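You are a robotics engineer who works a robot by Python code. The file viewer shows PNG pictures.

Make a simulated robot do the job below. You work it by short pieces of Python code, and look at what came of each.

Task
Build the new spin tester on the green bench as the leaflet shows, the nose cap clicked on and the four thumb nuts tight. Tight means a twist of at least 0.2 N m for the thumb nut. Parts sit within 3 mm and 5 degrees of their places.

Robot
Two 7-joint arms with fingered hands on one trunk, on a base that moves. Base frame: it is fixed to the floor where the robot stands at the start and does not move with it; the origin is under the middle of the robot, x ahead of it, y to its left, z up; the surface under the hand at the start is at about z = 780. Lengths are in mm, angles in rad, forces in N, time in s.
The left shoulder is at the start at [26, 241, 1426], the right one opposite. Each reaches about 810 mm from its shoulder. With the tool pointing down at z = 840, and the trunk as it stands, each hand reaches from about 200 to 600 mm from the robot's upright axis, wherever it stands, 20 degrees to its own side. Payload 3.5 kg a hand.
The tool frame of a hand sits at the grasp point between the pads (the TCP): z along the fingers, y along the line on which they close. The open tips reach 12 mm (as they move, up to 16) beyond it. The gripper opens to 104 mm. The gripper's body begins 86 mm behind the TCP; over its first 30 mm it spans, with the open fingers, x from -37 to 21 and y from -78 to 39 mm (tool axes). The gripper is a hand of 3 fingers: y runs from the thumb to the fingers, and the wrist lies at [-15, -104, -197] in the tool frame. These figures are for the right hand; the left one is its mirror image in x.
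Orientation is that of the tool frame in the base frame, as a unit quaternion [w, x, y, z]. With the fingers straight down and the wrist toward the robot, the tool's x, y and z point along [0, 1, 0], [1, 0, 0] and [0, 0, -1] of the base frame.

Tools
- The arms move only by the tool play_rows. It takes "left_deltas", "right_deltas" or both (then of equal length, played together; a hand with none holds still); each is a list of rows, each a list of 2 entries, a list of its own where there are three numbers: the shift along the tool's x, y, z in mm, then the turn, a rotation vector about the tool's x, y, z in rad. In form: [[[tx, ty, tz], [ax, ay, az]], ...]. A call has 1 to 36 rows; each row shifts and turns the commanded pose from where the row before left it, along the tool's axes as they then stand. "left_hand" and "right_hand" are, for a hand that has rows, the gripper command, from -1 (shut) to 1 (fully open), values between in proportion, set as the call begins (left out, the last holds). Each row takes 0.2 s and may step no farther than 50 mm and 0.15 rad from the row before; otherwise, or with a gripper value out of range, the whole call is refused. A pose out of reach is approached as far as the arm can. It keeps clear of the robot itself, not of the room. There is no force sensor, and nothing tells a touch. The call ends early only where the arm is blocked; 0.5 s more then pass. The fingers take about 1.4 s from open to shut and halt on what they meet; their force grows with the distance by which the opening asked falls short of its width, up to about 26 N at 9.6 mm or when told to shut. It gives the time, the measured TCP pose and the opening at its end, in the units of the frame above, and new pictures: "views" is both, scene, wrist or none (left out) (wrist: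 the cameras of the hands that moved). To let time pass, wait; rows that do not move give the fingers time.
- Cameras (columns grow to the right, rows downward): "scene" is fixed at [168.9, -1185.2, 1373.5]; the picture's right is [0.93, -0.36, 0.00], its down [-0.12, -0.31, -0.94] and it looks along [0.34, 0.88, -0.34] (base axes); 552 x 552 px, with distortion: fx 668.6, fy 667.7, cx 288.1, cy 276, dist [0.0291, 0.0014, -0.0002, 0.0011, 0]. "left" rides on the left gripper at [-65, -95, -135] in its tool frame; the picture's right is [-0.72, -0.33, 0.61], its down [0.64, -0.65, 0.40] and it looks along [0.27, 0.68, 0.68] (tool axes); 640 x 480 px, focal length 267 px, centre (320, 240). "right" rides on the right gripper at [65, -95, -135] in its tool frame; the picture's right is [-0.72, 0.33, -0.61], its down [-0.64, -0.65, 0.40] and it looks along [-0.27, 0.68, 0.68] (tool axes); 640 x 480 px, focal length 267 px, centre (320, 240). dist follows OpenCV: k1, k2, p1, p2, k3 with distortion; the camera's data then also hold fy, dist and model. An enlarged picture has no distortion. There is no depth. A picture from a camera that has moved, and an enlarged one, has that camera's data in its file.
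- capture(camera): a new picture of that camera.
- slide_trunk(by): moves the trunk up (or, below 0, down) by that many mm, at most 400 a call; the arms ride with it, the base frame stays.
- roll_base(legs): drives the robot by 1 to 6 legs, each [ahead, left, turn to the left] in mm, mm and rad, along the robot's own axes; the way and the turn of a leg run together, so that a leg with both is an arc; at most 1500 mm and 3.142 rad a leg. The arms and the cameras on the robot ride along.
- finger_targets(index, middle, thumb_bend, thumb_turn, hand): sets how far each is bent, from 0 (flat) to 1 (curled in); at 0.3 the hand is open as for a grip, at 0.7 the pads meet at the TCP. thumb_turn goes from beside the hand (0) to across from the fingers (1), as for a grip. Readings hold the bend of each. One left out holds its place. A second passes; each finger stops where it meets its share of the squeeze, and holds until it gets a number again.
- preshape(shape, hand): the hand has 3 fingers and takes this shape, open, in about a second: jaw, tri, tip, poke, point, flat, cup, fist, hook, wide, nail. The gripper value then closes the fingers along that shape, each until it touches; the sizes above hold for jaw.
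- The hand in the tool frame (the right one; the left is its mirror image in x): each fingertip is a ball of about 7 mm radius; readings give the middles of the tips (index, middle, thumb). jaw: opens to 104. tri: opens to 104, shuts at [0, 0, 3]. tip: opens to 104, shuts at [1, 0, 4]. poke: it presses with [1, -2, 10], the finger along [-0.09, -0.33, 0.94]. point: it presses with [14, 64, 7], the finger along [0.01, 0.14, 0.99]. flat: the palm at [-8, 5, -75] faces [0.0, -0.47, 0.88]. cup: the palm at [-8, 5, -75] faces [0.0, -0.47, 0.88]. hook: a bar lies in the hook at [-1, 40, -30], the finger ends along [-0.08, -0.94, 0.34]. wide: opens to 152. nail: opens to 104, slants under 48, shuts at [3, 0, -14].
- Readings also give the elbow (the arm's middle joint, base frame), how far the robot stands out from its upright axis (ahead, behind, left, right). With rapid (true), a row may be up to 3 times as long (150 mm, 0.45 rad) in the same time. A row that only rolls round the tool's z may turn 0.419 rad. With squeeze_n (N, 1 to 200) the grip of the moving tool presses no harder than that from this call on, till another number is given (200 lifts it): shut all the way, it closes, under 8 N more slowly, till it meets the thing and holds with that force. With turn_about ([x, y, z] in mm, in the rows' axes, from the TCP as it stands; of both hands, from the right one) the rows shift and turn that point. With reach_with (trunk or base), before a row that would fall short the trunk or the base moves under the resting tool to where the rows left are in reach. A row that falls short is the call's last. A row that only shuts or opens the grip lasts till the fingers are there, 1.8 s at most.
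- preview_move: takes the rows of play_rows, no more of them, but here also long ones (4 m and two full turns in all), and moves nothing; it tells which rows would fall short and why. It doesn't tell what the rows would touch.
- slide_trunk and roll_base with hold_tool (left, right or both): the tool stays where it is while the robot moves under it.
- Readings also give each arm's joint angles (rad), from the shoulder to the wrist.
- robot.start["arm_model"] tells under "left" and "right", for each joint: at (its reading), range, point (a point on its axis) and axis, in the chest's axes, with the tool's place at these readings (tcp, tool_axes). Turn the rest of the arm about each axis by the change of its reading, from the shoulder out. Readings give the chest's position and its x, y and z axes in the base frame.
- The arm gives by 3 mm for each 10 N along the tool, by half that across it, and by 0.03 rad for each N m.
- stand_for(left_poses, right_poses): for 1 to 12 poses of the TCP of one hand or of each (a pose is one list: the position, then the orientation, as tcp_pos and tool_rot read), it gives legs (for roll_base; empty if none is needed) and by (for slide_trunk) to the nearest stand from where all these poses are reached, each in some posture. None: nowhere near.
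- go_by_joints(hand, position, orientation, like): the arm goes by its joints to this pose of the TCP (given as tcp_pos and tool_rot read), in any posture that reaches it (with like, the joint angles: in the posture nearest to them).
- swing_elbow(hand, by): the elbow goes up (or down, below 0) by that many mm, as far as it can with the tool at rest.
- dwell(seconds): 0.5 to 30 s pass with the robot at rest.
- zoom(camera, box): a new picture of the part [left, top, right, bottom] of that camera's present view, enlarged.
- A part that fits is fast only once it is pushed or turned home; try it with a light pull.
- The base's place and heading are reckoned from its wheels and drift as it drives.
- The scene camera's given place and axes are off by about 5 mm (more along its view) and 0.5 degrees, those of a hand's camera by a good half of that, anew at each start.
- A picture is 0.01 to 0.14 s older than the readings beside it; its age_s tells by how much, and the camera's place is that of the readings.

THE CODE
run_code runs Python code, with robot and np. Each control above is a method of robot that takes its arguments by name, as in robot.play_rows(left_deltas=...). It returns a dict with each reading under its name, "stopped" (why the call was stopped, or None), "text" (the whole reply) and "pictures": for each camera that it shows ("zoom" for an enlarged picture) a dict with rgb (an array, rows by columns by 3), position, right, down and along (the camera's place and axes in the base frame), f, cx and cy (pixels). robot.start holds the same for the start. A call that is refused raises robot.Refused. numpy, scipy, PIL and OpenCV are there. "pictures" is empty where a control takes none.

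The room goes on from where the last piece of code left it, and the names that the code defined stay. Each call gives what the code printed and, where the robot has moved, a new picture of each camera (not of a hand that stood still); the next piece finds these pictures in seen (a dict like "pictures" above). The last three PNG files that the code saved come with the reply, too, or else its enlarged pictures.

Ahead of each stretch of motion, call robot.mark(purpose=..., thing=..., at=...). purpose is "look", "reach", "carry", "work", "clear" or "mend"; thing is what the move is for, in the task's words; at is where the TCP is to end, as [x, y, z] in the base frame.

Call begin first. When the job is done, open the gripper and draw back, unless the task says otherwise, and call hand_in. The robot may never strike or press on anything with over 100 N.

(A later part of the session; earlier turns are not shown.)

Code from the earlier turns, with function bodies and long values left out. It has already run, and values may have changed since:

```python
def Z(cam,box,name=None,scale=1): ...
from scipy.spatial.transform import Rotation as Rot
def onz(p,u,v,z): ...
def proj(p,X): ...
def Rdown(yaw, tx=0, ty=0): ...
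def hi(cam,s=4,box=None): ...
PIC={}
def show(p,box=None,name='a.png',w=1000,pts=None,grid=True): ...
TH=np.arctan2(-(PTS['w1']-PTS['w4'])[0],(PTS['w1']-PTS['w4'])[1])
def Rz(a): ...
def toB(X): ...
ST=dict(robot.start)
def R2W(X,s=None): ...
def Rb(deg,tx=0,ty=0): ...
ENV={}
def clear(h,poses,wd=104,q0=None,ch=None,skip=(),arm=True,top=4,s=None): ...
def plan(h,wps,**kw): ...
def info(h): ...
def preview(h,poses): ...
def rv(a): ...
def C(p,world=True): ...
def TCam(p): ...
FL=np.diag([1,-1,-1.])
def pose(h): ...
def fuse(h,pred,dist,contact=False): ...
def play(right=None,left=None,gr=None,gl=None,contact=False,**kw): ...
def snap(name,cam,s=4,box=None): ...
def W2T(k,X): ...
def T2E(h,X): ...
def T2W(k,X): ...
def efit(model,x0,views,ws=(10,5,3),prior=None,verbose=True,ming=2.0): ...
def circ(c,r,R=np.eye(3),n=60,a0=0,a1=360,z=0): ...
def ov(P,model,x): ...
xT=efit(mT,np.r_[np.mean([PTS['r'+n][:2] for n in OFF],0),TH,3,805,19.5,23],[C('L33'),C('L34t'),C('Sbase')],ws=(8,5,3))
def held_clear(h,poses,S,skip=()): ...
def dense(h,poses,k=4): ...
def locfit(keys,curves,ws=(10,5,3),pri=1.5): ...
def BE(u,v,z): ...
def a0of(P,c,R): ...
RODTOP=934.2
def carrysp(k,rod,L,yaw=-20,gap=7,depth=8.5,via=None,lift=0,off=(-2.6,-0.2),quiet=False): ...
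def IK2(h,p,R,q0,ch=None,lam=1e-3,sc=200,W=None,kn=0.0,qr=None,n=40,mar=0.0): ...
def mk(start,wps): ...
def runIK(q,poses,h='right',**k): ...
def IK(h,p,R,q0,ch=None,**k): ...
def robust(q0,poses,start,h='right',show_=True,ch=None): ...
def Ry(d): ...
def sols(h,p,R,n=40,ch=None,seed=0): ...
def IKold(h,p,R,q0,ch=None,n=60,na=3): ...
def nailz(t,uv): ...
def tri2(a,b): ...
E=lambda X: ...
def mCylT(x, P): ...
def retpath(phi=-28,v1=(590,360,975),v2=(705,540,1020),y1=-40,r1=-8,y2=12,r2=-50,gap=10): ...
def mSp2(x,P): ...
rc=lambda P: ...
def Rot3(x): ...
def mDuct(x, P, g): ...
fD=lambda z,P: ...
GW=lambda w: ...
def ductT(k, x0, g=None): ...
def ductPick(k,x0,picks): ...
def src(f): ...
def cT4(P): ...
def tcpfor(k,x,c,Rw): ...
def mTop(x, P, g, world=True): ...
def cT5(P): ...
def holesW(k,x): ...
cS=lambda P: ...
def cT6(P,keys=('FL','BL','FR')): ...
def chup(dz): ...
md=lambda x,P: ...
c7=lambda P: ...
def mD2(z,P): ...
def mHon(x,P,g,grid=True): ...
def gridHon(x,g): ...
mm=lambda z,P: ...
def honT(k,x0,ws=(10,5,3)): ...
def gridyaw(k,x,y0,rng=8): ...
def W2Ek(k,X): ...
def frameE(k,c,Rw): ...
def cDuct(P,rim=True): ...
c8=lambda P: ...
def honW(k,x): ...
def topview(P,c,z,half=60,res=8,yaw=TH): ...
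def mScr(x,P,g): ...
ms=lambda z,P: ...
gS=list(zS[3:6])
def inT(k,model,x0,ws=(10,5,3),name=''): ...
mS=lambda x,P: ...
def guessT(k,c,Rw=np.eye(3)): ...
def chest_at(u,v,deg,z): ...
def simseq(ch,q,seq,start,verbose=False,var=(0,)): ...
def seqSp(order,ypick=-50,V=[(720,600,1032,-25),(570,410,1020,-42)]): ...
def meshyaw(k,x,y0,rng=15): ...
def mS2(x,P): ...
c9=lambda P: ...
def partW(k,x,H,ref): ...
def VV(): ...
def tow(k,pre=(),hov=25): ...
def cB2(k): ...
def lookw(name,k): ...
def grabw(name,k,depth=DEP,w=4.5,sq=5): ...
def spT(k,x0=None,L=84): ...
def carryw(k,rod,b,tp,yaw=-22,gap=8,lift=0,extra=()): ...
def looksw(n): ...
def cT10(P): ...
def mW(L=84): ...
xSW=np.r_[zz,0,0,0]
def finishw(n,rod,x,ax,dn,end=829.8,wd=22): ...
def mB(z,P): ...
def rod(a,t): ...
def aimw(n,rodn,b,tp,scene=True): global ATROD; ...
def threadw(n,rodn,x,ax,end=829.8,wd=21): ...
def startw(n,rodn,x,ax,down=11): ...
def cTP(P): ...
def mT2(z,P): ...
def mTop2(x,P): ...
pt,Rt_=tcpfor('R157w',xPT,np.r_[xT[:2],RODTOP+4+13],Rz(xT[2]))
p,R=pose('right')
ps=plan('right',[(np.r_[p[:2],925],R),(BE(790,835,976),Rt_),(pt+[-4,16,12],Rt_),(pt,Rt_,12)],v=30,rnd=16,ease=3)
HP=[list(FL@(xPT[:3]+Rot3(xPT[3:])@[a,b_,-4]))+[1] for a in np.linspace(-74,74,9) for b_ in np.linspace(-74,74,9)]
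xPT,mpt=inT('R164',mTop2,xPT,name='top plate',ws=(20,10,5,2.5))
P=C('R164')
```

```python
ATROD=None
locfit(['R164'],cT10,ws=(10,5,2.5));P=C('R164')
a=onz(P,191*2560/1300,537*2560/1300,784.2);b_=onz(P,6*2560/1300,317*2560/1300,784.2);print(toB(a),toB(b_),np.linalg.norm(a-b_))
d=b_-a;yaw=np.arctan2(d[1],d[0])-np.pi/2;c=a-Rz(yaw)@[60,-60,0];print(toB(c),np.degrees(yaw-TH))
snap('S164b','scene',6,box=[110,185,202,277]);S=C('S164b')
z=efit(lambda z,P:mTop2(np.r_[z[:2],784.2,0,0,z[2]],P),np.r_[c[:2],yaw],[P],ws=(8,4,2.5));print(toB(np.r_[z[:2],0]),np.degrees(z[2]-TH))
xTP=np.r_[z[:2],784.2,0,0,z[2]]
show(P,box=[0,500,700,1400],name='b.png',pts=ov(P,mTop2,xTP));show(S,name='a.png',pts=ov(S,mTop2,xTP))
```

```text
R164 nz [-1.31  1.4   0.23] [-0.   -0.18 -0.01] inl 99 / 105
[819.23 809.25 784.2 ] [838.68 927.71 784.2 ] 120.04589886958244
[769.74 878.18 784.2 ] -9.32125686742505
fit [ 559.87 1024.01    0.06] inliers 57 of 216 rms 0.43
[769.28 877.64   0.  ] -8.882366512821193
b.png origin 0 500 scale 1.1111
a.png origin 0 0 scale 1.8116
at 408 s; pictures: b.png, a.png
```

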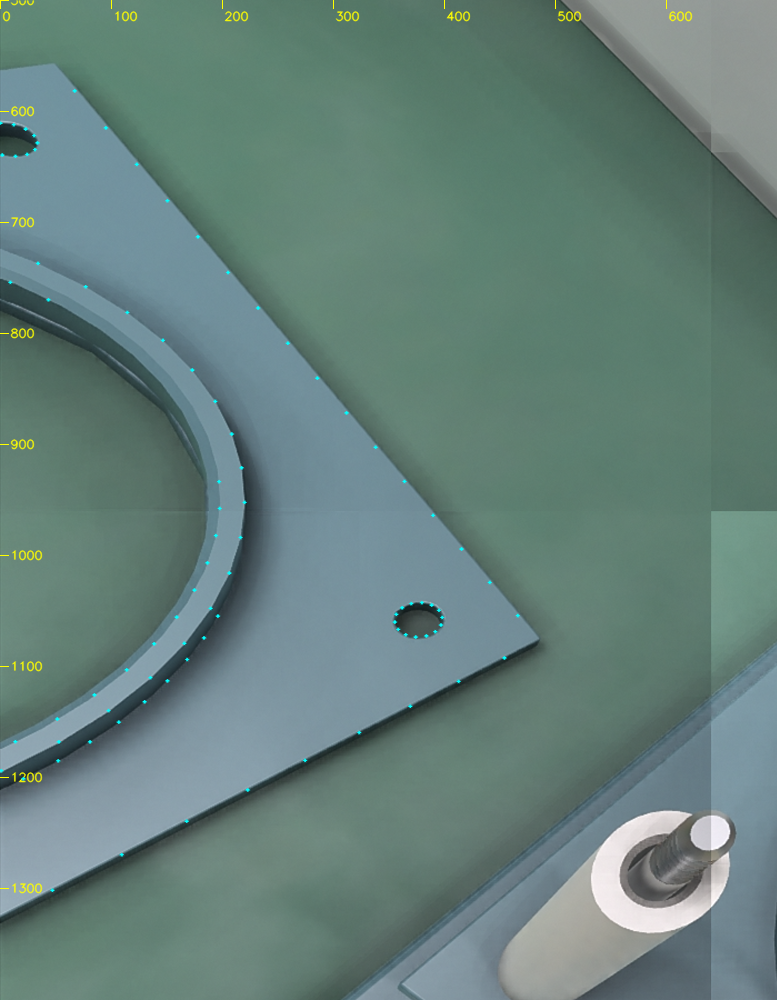

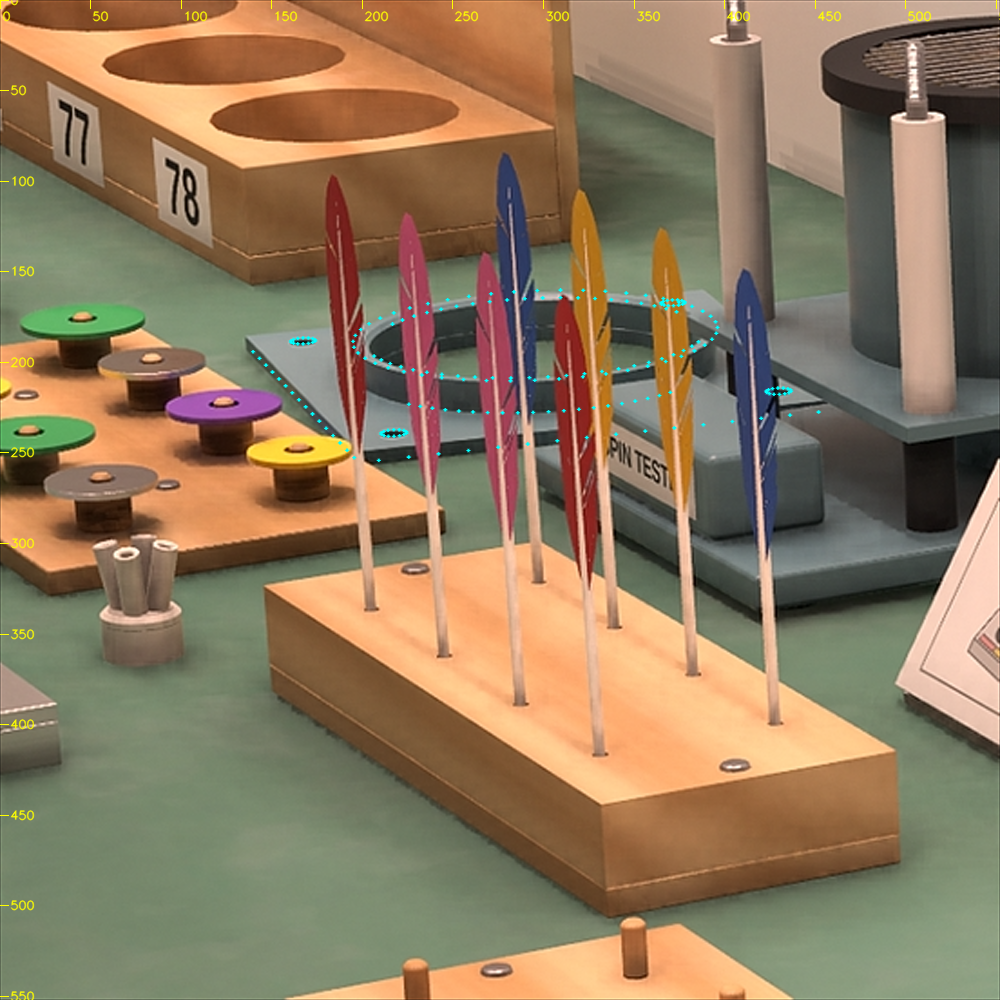

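```python
cB_=toB(xTP[:3]);ENV['topplate']=('b',np.r_[cB_[:2],782],np.array([74.5,74.5,2]),Rz(xTP[5]-TH));ENV['collar']=('c',cB_[:2],56,784,794.2)
p,R=pose('right');Rg=Rb(-5)@rv(np.radians([-0.2,-3.0,0]))
pg=W2Ek('R164',xTP[:3])-Rg@np.array([-2.0,0,8.0]);print(toB(R2W(pg)))
ps=plan('right',[(BE(790,800,968),Rb(-2)),(pg+[0,0,110],Rg),(pg+[0,0,22],Rg,20)],v=36,rnd=20)
d=dense('right',ps);clear('right',d,125,top=6);robust(ST['right_joint angles'],ps+[(pg,Rg)],(p,R))
robot.mark(purpose='mend',thing='top plate',at=pg.tolist())
play(right=ps,gr=GW(124))
snap('R165','right',4)
xPT,mpt=inT('R165',mTop2,guessT('R165',xTP[:3],Rz(xTP[5])),name='top plate',ws=(14,8,4,2.5))
show(PIC['R165'],box=[300,600,1700,1900],name='b.png',pts=ov(TCam('R165'),mpt,xPT),w=1000)
```

```text
[769.38 878.64 791.86]
right clear: [('collar', 13, 'finger', 51), ('discs', 17, 'finger', 51), ('topplate', 18, 'finger', 51), ('rodBL', 21, 'finger', 8), ('table', 22, 'finger', 51), ('rodFL', 34, 'finger', 9)] ('ikerr 0.2', 'q', [0.71, 0.15, -0.63, 0.9, -0.11, -1.07, 1.06], 'elbow', [470.0, 690.0, 1080.0])
end [ 0.73  0.12 -0.65  0.77 -0.14 -0.98  1.09] err 0.1 margin [1.77 0.52 1.92 0.74 2.43 0.56 1.91] | j1 of variants [0.73, 0.73, 0.73, 0.73] errs [0, 0, 0, 0] max j2 0.69
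right meas-cmd [-1.3  0.7  0.5] [0.28 0.13 0.08]
right t 411.3 tcp [ 572.31 1006.17  814.27] benchW [768.5 879.4 814.3] yaw/tilt [-4.93 -0.12 -2.76] w 119.6 q [0.707, 0.147, -0.62, 0.913, -0.119, -1.077, 1.047] elbowB [ 469.  691. 1079.] tips [[6.0, 64.6, -0.1], [-11.7, 69.4, -2.3], [0.1, -69.1, -4.0]]
top plate in tool [-1.92  1.88 29.92] angles [  0.19  -2.84 -95.92]
b.png origin 300 600 scale 0.7143
at 411 s; pictures: scene, right, b.png
```

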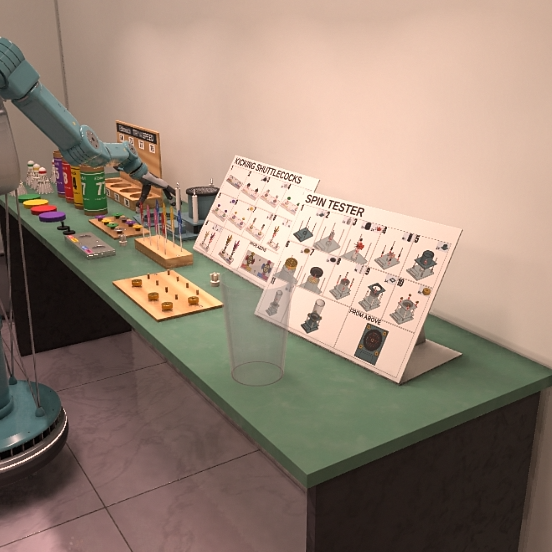

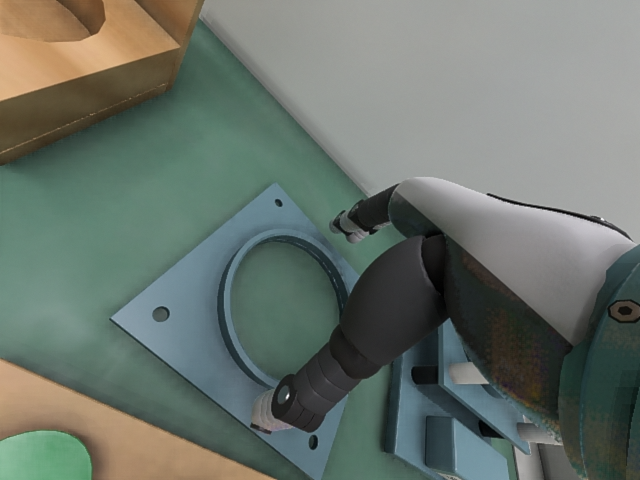

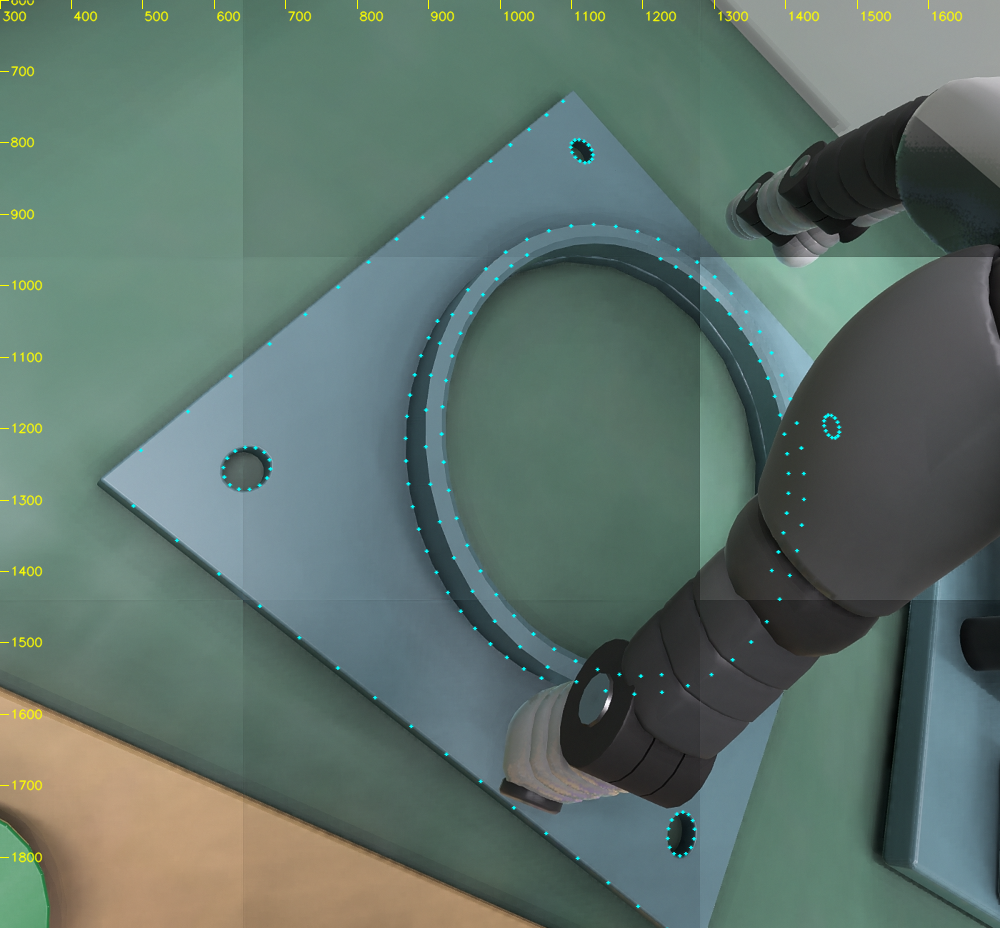

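```python
P=snap('R166','right');show(P['rgb']) if False else None
import inspect
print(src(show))
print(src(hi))
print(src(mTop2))
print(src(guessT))
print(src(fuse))
info('right')
print(xPT, FL)
```

```text
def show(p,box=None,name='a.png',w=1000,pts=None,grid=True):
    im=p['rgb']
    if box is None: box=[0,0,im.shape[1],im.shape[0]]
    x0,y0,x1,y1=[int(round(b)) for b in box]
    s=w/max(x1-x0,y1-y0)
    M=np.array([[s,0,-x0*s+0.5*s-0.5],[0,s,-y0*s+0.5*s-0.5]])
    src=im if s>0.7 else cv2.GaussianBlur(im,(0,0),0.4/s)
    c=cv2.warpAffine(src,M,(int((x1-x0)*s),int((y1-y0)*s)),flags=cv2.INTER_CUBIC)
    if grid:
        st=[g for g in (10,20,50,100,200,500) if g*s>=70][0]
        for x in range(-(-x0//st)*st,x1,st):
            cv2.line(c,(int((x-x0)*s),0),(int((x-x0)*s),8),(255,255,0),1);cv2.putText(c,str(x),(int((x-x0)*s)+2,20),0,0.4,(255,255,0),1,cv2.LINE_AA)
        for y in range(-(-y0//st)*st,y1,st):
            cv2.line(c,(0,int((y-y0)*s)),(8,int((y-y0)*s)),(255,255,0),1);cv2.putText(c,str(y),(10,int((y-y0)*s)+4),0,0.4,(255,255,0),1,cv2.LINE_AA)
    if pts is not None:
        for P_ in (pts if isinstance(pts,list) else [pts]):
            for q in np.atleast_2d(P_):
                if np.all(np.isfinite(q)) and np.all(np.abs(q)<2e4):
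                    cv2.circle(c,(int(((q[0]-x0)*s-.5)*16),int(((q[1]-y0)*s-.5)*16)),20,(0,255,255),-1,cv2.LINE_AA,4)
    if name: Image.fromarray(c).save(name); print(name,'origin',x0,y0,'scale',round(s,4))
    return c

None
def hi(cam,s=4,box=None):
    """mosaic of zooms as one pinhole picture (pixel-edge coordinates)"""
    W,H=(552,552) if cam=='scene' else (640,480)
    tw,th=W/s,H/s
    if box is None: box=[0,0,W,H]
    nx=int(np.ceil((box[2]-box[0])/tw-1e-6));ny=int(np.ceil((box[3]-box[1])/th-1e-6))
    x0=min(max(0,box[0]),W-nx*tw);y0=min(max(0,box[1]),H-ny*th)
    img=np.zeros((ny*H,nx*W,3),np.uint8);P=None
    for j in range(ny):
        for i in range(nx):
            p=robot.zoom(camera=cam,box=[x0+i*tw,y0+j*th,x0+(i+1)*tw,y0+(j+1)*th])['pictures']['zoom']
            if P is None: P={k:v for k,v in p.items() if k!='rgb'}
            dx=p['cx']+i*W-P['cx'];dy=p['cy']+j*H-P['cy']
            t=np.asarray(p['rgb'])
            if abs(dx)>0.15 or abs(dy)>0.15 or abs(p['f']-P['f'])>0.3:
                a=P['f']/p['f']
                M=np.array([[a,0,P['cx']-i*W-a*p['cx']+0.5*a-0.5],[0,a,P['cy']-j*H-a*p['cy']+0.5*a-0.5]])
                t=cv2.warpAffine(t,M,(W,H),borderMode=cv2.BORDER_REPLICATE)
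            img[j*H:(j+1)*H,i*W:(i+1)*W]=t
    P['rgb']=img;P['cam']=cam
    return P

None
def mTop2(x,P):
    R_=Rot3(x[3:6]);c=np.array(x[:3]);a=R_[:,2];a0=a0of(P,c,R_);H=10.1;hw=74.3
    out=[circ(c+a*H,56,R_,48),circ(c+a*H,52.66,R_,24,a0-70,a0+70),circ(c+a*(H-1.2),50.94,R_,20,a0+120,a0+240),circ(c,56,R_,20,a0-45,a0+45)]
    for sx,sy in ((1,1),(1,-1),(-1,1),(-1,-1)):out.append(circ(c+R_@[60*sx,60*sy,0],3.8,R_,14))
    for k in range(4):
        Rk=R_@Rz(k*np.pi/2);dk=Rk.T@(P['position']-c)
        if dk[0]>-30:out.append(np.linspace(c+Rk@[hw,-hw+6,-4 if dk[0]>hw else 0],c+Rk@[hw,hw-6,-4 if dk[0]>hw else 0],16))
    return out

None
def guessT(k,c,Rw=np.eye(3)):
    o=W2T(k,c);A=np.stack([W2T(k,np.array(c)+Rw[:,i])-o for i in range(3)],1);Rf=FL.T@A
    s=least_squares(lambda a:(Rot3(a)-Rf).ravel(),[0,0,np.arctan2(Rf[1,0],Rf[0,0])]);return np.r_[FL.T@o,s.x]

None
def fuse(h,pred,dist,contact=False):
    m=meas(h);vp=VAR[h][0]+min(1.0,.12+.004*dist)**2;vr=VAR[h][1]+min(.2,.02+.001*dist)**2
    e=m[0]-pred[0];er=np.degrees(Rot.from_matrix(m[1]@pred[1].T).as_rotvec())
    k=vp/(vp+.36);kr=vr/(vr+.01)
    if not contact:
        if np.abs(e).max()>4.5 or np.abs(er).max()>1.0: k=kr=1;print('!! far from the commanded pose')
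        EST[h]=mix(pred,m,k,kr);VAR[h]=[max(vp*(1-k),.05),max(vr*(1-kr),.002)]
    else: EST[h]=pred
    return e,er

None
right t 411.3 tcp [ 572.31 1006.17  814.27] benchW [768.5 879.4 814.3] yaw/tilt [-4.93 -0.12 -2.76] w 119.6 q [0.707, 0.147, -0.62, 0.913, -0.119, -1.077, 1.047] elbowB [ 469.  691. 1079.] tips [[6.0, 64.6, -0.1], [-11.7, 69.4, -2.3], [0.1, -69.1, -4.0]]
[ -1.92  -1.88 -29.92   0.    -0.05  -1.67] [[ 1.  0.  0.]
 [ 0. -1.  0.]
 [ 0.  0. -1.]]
at 411 s; pictures: 2422_zoom.png, 2423_zoom.png, 2424_zoom.png
```

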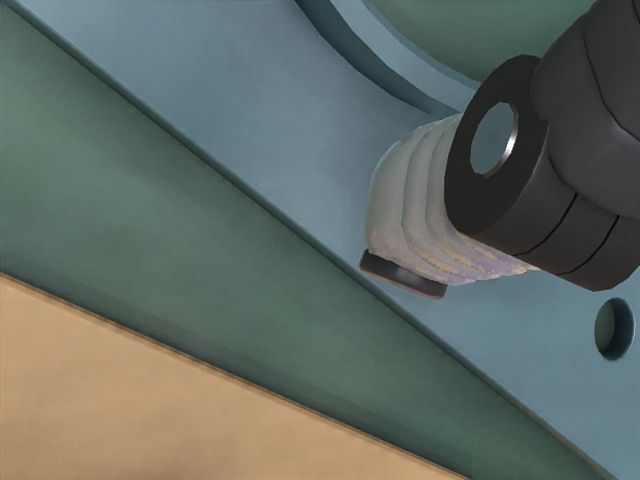

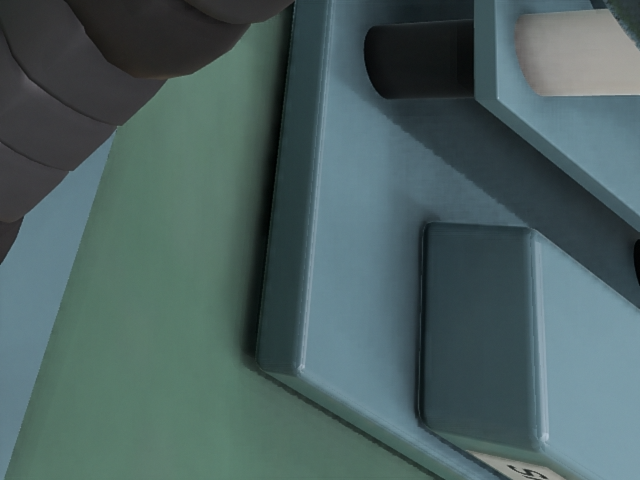

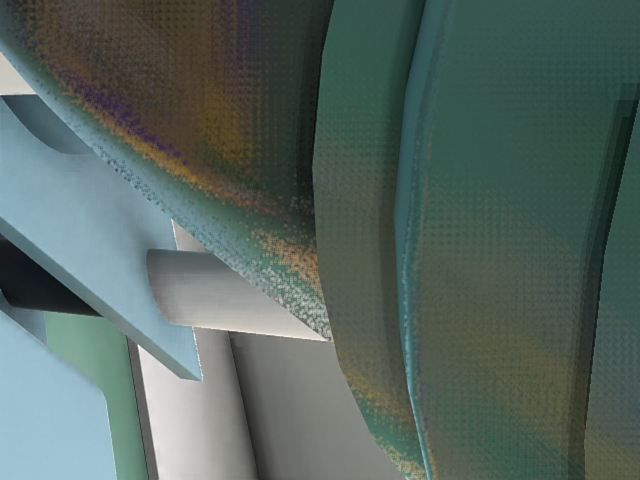

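```python
show(PIC['R166'],name='a.png',w=1200);
S=snap('S166','scene',2);show(S,name='b.png',w=1100);
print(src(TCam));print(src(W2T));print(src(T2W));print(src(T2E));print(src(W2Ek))
```

```text
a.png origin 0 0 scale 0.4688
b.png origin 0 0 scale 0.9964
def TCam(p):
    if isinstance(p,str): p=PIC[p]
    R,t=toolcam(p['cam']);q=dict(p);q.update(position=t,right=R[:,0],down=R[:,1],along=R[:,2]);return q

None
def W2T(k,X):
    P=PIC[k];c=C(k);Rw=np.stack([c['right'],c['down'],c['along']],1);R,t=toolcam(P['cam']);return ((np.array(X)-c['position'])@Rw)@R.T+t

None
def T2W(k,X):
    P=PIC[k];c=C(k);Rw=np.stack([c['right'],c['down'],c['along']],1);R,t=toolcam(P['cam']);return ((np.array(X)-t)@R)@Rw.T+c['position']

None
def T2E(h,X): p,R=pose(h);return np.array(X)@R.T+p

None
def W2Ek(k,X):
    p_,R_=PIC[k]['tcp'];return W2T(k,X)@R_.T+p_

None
at 411 s; pictures: a.png, b.png
```

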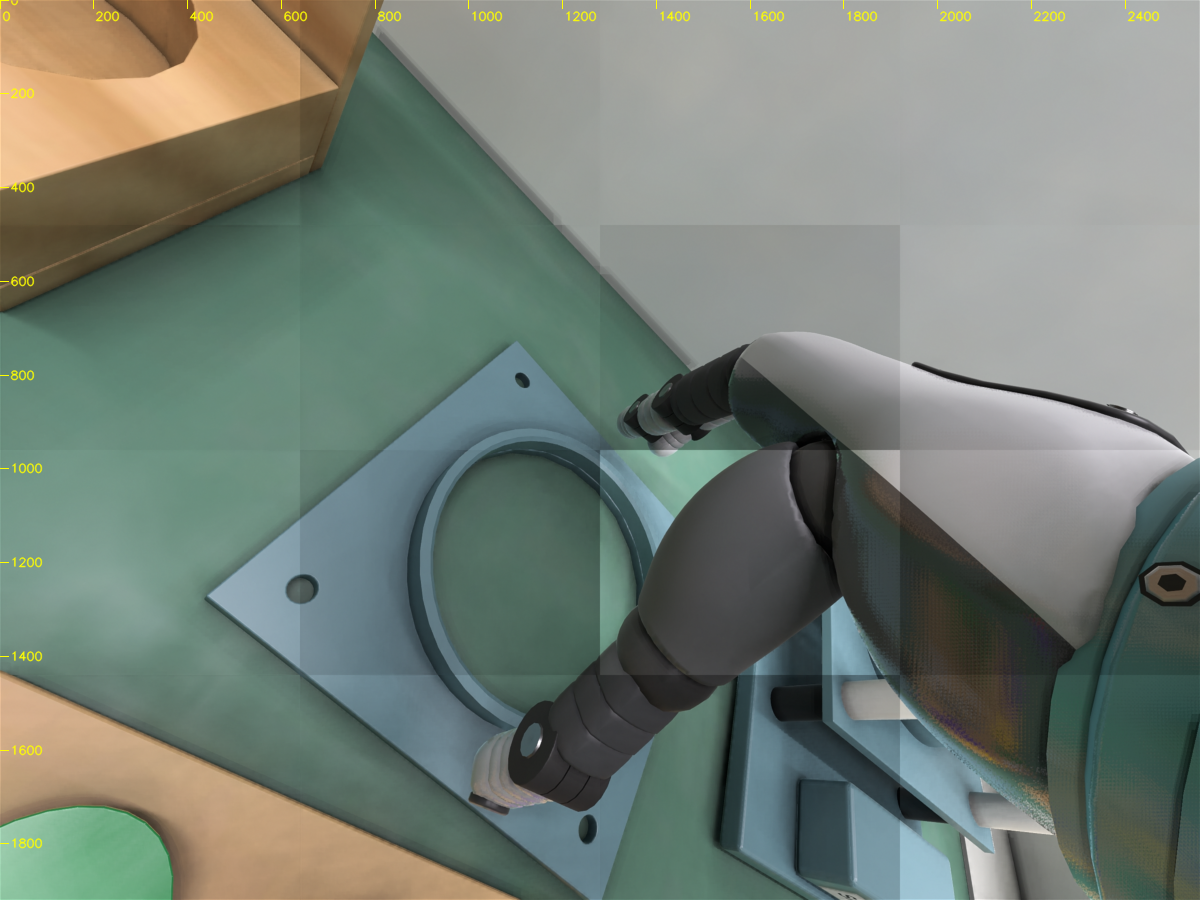

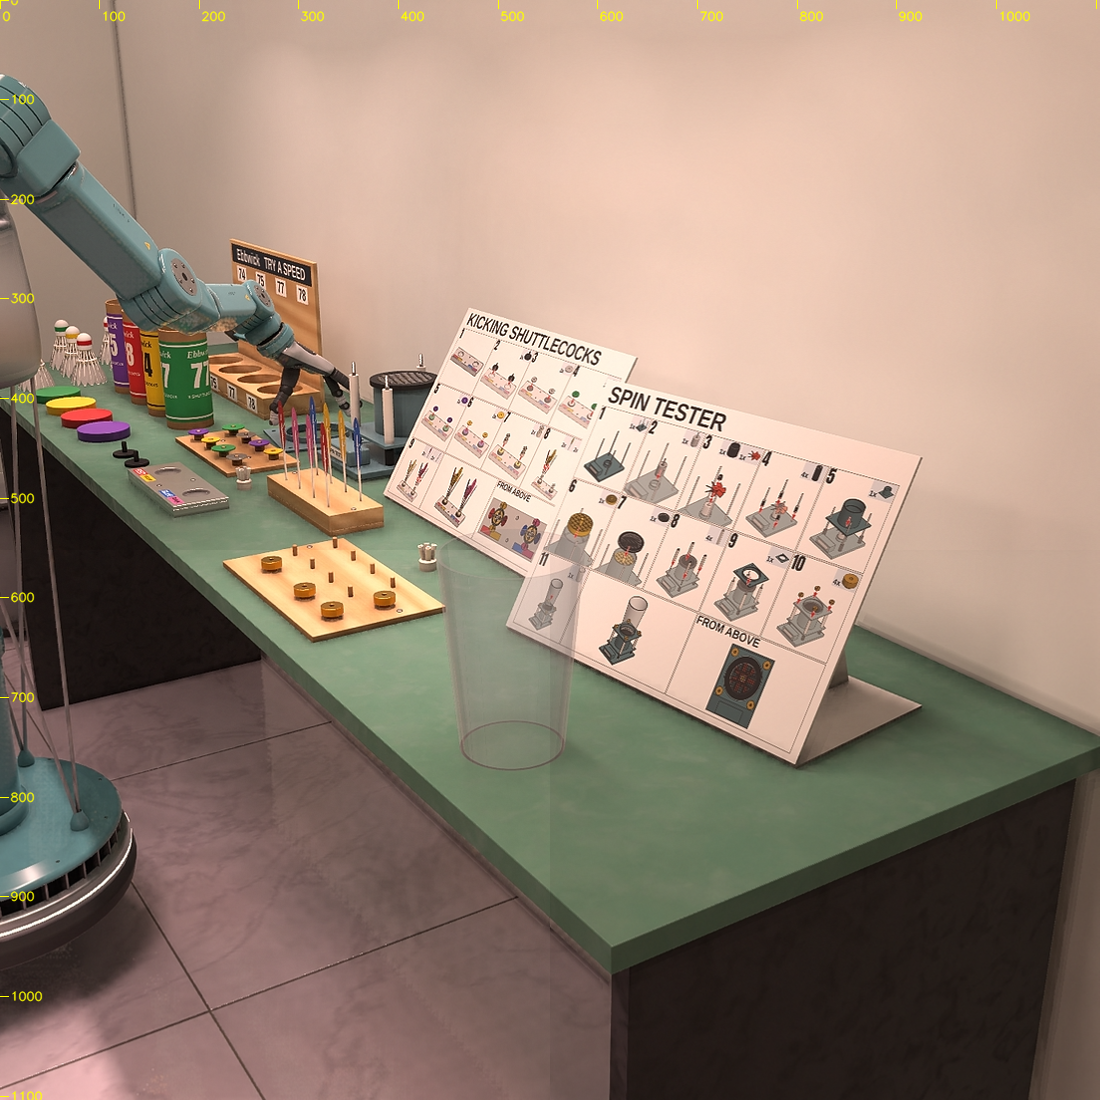

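```python
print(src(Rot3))
xP6,m6=inT('R166',mTop2,xPT)
p,R=pose('right')
def poseFor(xnow,xdes,h='right'):
    p,R=pose(h);o=p+R@(FL@xnow[:3]);RE=R@FL@Rot3(xnow[3:6]);Rn=RE@(FL@Rot3(xdes[3:6])).T;return o-Rn@(FL@xdes[:3]),Rn
def tipsIn(x,tips):
    return np.array([Rot3(x[3:6]).T@(FL.T@np.array(t)-x[:3]) for t in tips])
for k in sorted([k for k in PIC if k.startswith('R16') or k.startswith('R15')]):
    print(k,PIC[k]['tips'].tolist() if 'tips' in PIC[k] else None, toB(R2W(PIC[k]['tcp'][0])).round(1))
```

```text
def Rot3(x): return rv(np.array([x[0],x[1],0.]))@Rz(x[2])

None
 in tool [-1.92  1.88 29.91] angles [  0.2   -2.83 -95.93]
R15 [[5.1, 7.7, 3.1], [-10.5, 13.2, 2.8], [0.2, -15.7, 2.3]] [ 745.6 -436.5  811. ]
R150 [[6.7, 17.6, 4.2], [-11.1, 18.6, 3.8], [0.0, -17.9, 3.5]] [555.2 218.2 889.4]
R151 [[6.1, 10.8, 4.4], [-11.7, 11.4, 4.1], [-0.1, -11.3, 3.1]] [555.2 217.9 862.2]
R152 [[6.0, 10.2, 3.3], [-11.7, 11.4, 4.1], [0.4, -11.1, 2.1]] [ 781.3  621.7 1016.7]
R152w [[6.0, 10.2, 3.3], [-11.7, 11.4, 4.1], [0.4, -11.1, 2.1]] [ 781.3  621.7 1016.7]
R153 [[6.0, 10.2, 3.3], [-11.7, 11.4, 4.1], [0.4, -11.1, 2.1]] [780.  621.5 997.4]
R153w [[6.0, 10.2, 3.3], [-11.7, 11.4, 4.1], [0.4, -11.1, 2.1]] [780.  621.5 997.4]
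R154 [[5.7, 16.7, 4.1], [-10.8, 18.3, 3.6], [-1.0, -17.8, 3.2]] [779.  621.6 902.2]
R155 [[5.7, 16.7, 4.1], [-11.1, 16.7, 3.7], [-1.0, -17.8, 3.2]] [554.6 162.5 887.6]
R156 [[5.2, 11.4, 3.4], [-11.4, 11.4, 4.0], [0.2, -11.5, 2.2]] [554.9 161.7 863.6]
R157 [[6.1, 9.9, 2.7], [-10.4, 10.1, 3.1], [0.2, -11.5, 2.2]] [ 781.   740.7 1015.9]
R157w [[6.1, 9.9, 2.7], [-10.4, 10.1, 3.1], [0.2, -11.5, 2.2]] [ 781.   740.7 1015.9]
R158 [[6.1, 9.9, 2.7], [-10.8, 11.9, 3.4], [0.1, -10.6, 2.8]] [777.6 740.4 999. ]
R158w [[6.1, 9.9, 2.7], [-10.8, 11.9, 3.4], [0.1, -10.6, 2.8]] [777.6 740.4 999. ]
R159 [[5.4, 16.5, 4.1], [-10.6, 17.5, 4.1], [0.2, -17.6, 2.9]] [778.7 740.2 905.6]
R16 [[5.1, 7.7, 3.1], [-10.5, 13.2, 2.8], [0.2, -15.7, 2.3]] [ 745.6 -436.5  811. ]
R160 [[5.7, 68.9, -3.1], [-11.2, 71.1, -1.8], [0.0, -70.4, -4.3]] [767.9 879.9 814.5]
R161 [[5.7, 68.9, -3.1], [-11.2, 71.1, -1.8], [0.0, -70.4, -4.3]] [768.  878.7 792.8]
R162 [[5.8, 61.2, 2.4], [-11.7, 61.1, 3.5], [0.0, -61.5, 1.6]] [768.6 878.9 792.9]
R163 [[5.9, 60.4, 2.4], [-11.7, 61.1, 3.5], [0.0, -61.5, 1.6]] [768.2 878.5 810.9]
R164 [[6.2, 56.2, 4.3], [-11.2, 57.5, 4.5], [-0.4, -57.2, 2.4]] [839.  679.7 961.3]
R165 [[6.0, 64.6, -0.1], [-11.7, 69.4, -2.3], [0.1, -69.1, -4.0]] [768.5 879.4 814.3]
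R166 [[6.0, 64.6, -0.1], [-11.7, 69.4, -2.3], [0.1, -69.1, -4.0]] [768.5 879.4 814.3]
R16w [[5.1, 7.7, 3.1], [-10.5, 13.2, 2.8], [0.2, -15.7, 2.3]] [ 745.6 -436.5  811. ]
at 411 s; pictures: none, as the robot has not moved
```

```python
tc=[[5.8, 61.2, 2.4], [-11.7, 61.1, 3.5], [0.0, -61.5, 1.6]]
for ax in (-0.6,0,0.6):
  for ay in (-2.83,-4.0):
    xd=np.r_[FL.T@np.array([-2,-0.3,8.0]),np.radians([ax,ay]),xP6[5]]
    t=tipsIn(xd,tc);print(ax,ay,t[:,2].round(2),np.linalg.norm(t[:,:2],axis=1).round(2))
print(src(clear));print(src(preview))
```

```text
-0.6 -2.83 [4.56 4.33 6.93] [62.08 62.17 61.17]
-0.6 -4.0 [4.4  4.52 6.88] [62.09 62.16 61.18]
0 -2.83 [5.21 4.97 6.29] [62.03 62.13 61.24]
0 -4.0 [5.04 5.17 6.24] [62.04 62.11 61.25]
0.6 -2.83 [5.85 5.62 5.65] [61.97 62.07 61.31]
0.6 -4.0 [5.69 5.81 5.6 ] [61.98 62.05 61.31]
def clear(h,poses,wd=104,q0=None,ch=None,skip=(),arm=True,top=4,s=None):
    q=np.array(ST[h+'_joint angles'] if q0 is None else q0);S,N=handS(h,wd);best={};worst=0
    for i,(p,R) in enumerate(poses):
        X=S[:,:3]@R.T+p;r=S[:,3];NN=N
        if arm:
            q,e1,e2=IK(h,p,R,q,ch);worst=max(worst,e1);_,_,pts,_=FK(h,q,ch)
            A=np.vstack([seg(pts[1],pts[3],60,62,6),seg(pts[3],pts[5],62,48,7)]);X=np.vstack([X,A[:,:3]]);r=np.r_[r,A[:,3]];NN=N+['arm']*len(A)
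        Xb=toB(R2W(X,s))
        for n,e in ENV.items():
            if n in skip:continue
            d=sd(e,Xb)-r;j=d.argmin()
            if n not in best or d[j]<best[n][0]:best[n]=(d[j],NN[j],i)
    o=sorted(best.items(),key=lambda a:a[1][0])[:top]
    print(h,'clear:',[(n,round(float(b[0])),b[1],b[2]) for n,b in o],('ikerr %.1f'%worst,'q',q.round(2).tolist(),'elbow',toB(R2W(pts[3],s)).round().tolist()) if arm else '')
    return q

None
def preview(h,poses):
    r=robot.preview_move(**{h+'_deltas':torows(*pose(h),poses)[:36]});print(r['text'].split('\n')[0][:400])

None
at 411 s; pictures: none, as the robot has not moved
```

```python
xd=np.r_[FL.T@np.array([-2,-0.3,7.8]),np.radians([0.6,-3.2]),xP6[5]]
pg,Rg=poseFor(xP6,xd)
print(toB(R2W(pg)))
p,R=pose('right')
pm=pg+[0,0,12]
ps=plan('right',[(pm,Rg,6),(pg,Rg,4)],rnd=3,ease=1.5)
robot.mark(purpose='mend',thing='top plate',at=[float(v) for v in pg])
r=play(right=ps,gr=GW(127),squeeze_n=13)
snap('R167','right');x7,_=inT('R167',mTop2,xd)
print(tipsIn(x7,PIC['R167']['tips']).round(2))
show(PIC['R167'],box=[400,600,1800,1920],name='a.png',w=1100);
```

```text
[770.63 878.33 792.18]
right meas-cmd [0.7 0.6 0.7] [0.16 0.   0.05]
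right t 413.3 tcp [ 574.94 1005.83  792.5 ] benchW [771.  878.6 792.5] yaw/tilt [-4.89 -0.54 -3.04] w 121.2 q [0.728, 0.113, -0.628, 0.775, -0.152, -0.977, 1.082] elbowB [ 470.  703. 1083.] tips [[6.2, 69.4, -2.2], [-10.7, 71.5, -3.1], [-0.2, -71.2, -5.0]]
 in tool [-2.05 -0.68  8.66] angles [  0.7   -3.07 -95.98]
[[ 68.64  16.09  11.26]
 [ 72.47  -0.43  13.08]
 [-70.56  -4.83  12.68]]
a.png origin 400 600 scale 0.7857
at 413 s; pictures: scene, right, a.png
```

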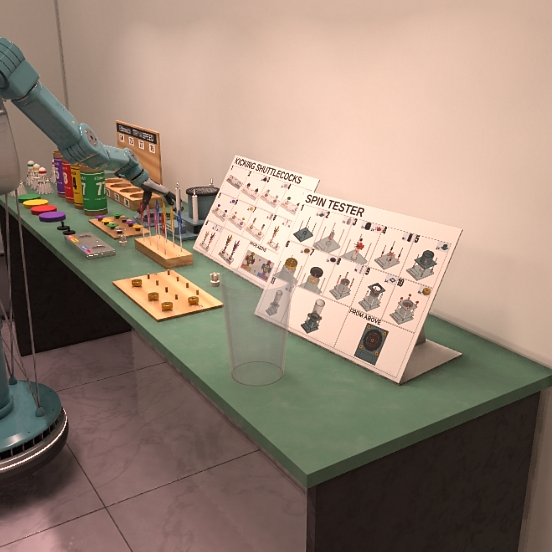

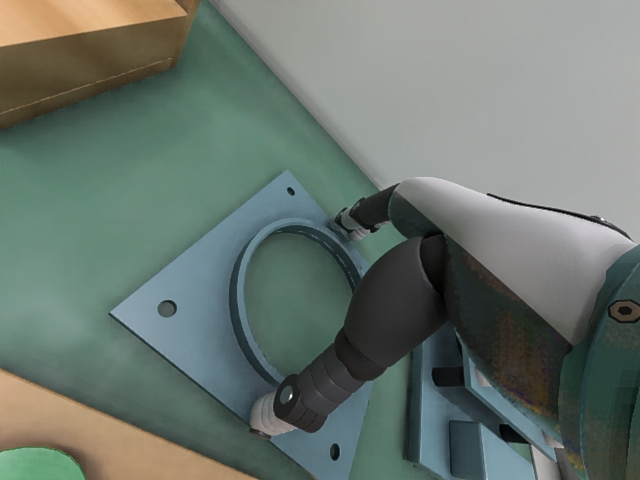

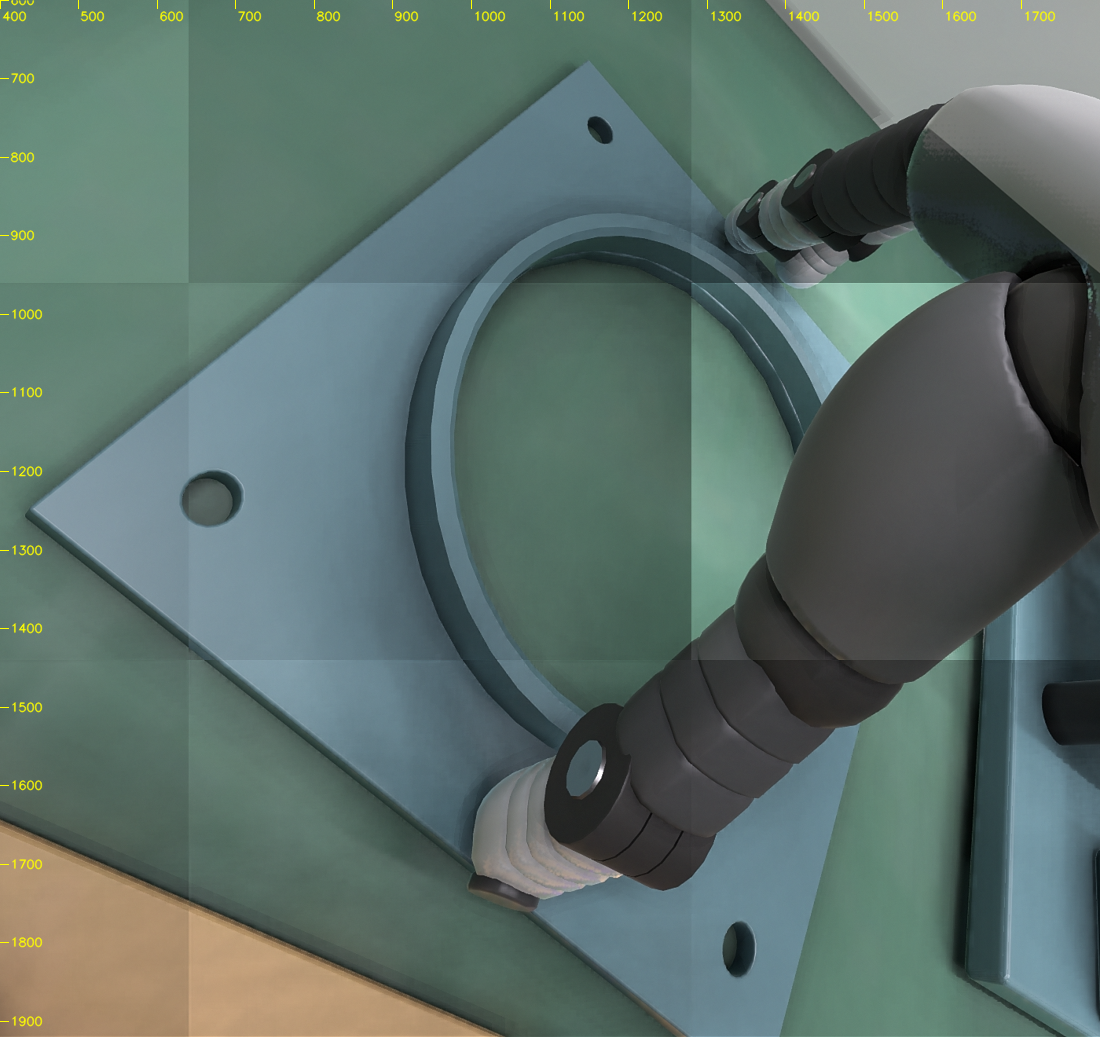

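```python
p,R=pose('right')
pg=p+[0,0,-0.8]
r=play(right=[(pg,R)]*5,gr=GW(99),squeeze_n=13,contact=True)
snap('R168','right');x8,_=inT('R168',mTop2,x7)
t=tipsIn(x8,PIC['R168']['tips']);print(t.round(2),np.linalg.norm(t[:,:2],axis=1))
show(PIC['R168'],box=[400,600,1800,1920],name='a.png',w=1100);
```

```text
right meas-cmd [-0.   0.9  2.4] [ 0.13 -0.22  0.04]
right t 415.0 tcp [ 574.94 1005.83  791.7 ] benchW [771.  878.6 791.7] yaw/tilt [-4.89 -0.54 -3.04] w 107.1 q [0.728, 0.113, -0.628, 0.78, -0.155, -0.979, 1.084] elbowB [ 470.  699. 1084.] tips [[5.9, 58.6, 2.3], [-10.7, 60.0, 3.5], [-1.1, -62.2, 0.5]]
 in tool [-2.49 -0.3  10.09] angles [  1.02  -2.99 -96.04]
[[ 57.5   14.94   8.39]
 [ 60.66  -1.45   8.09]
 [-61.91  -4.69   8.41]] [59.41 60.68 62.09]
a.png origin 400 600 scale 0.7857
at 415 s; pictures: scene, right, a.png
```

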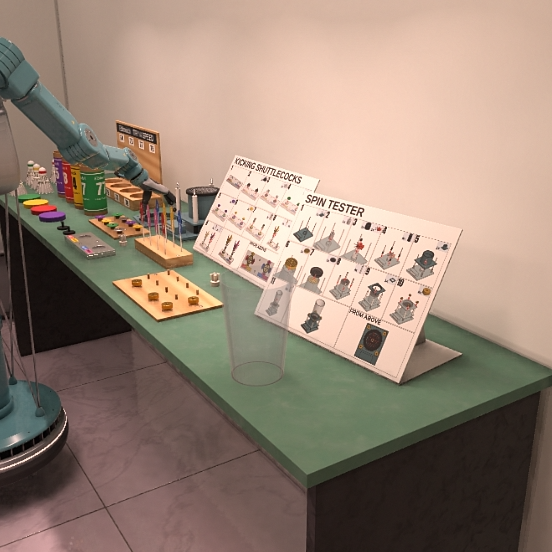

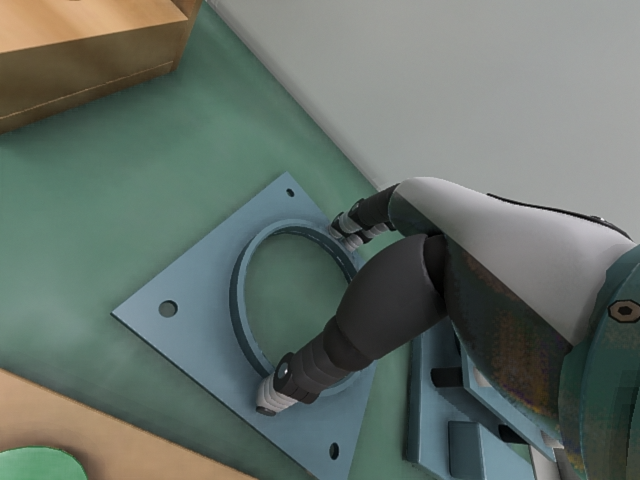

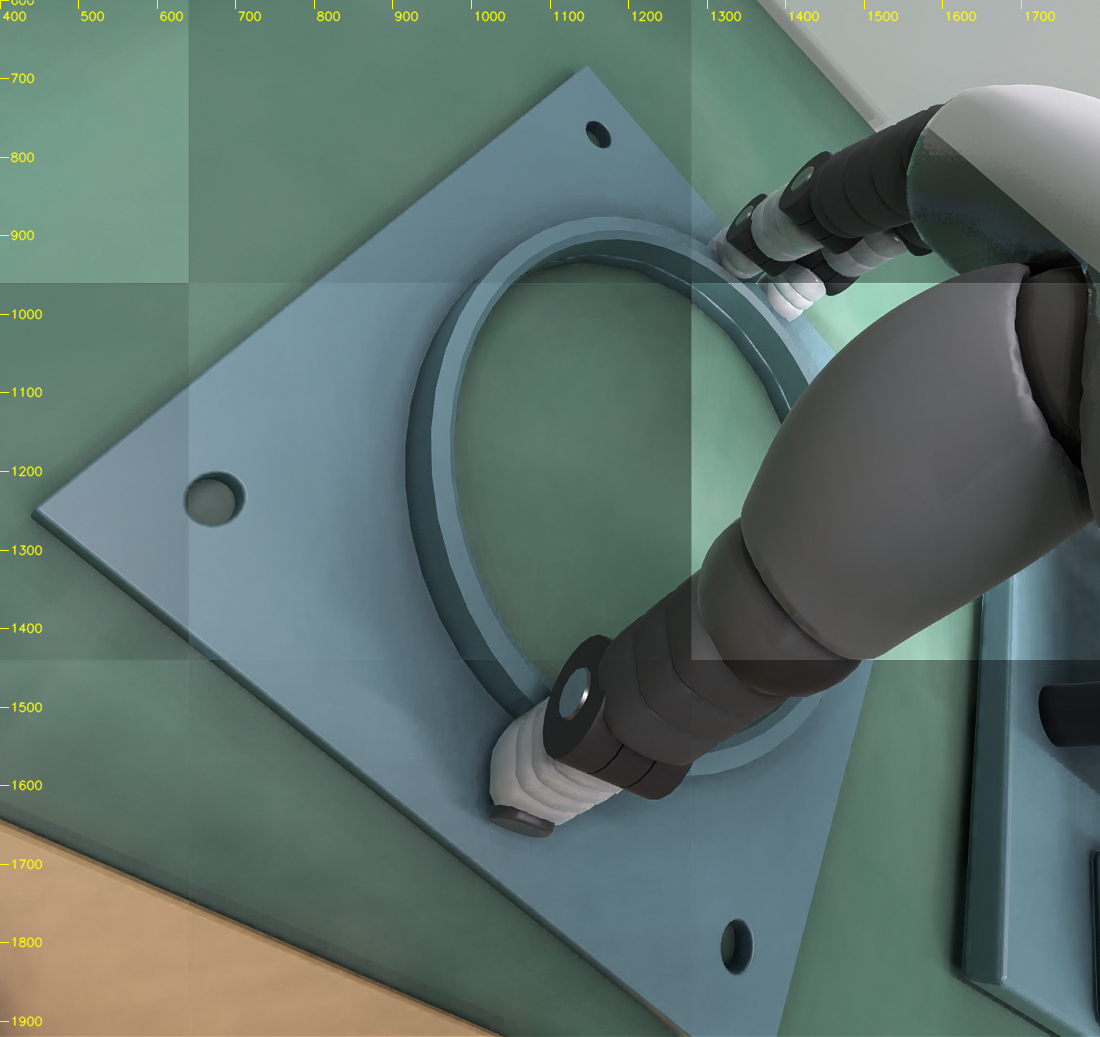

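```python
for k in ('R161','R162','R163'):
    x_,_=inT(k,mTop2,np.r_[x8[:2],-11,x8[3],x8[4],np.radians(-90)],name=k)
    t=tipsIn(x_,PIC[k]['tips']);print(t.round(2).tolist(),np.linalg.norm(t[:,:2],axis=1))
Z=snap('R168z','right',6,box=[240,340,346,420]);show(Z,name='a.png',w=900);
Z=snap('R168y','right',6,box=[300,190,406,270]);show(Z,name='b.png',w=900);
print({k:v for k,v in ST.items() if 'right' in k})
```

```text
R161 in tool [-2.3  -0.31 11.26] angles [  3.72  -3.32 -91.16]
[[67.95, 10.32, 18.33], [70.54, -6.57, 18.15], [-71.0, 1.62, 10.81]] [68.73 70.85 71.02]
Traceback (most recent call last):
  File "code305", line 2, in <module>
    x_,_=inT(k,mTop2,np.r_[x8[:2],-11,x8[3],x8[4],np.radians(-90)],name=k)
         ~~~^^^^^^^^^^^^^^^^^^^^^^^^^^^^^^^^^^^^^^^^^^^^^^^^^^^^^^^^^^^^^^
  File "code246", line 11, in inT
    x=efit(m,x0,[TCam(k)],ws=ws,verbose=False);print(name,'in tool',(FL@x[:3]).round(2),'angles',np.degrees(x[3:]).round(2));return x,m
  File "code65", line 39, in efit
    s=least_squares(f,x,loss='cauchy',f_scale=max(.5,w/4),x_scale='jac',max_nfev=30);x=s.x
  File "code65", line 36, in f
    t,n,ok=T[k];k+=1;r.append((((proj(P,c)-t)*n).sum(1))[ok])
           ~^^^
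IndexError: list index out of range
at 415 s; pictures: none, as the robot has not moved
```

```python
def mTop3(x,P):
    R_=Rot3(x[3:6]);c=np.array(x[:3]);a=R_[:,2];a0=a0of(P,c,R_);H=10.1;hw=74.3
    out=[circ(c+a*H,56,R_,48),circ(c+a*H,52.66,R_,24,a0-70,a0+70),circ(c+a*(H-1.2),50.94,R_,20,a0+120,a0+240),circ(c,56,R_,20,a0-45,a0+45)]
    for sx,sy in ((1,1),(1,-1),(-1,1),(-1,-1)):out.append(circ(c+R_@[60*sx,60*sy,0],3.8,R_,14))
    for k in KS3:
        Rk=R_@Rz(k*np.pi/2);dk=Rk.T@(P['position']-c)
        out.append(np.linspace(c+Rk@[hw,-hw+6,-4 if dk[0]>hw else 0],c+Rk@[hw,hw-6,-4 if dk[0]>hw else 0],16))
    return out
c_=FL.T@TCam('R168')['position']
KS3=[k for k in range(4) if ((Rot3(x8[3:6])@Rz(k*np.pi/2)).T@(c_-x8[:3]))[0]>-70];print(KS3)
for k in ('R161','R162','R163','R168'):
    x_,m_=inT(k,mTop3,np.r_[x8[:2],-11,np.radians(2),x8[4],np.radians(-91)] if k!='R168' else x8,name=k,ws=(20,10,5,3))
    t=tipsIn(x_,PIC[k]['tips']);print(t.round(2).tolist(),np.linalg.norm(t[:,:2],axis=1))
Z=snap('R168z','right',6,box=[240,340,346,420]);show(Z,name='a.png',w=900);
Z=snap('R168y','right',6,box=[300,190,406,270]);show(Z,name='b.png',w=900);
print({k:v for k,v in ST.items() if 'right' in k})
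```

```text
[1, 2, 3]
R161 in tool [-3.36  0.89 13.07] angles [  3.42  -2.03 -92.87]
[[66.36, 13.04, 19.87], [69.46, -3.76, 19.3], [-72.3, 0.29, 12.95]] [67.63 69.56 72.3 ]
R162 in tool [-2.02  0.58 10.07] angles [  1.16  -2.73 -91.55]
[[60.21, 9.84, 8.52], [60.6, -7.69, 8.26], [-62.28, 0.71, 7.1]] [61.01 61.08 62.29]
R163 in tool [-2.25  0.45 10.96] angles [  0.82  -2.26 -92.01]
[[59.49, 10.59, 9.08], [60.82, -7.0, 8.69], [-62.13, 0.42, 8.38]] [60.42 61.22 62.13]
R168 in tool [-2.55 -0.24 10.02] angles [  0.97  -2.73 -96.09]
[[57.44, 15.0, 8.31], [60.61, -1.39, 7.92], [-61.96, -4.72, 8.39]] [59.37 60.62 62.14]
a.png origin 0 0 scale 1.4062
b.png origin 0 0 scale 1.4062
{'right_tcp_pos': [575.1, 1007.1, 793.6], 'right_tool_rot': [0.024, 0.657, 0.753, -0.012], 'right_width': 107.1, 'right_shape': 'wide', 'right_bend': [0.31, 0.29, 0.34, 0.97], 'right_fingertips': [[5.9, 58.6, 2.3], [-10.7, 60.0, 3.5], [-1.1, -62.2, 0.5]], 'right_joint angles': [0.728, 0.113, -0.628, 0.78, -0.155, -0.979, 1.084], 'right_elbow': [312.0, 774.2, 1083.5], "right joints allow a turn about the tool's z of": [0.349, -0.873], 'right hand out of reach, approached as far as the arm can': 'row 1'}
at 415 s; pictures: a.png, b.png
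```

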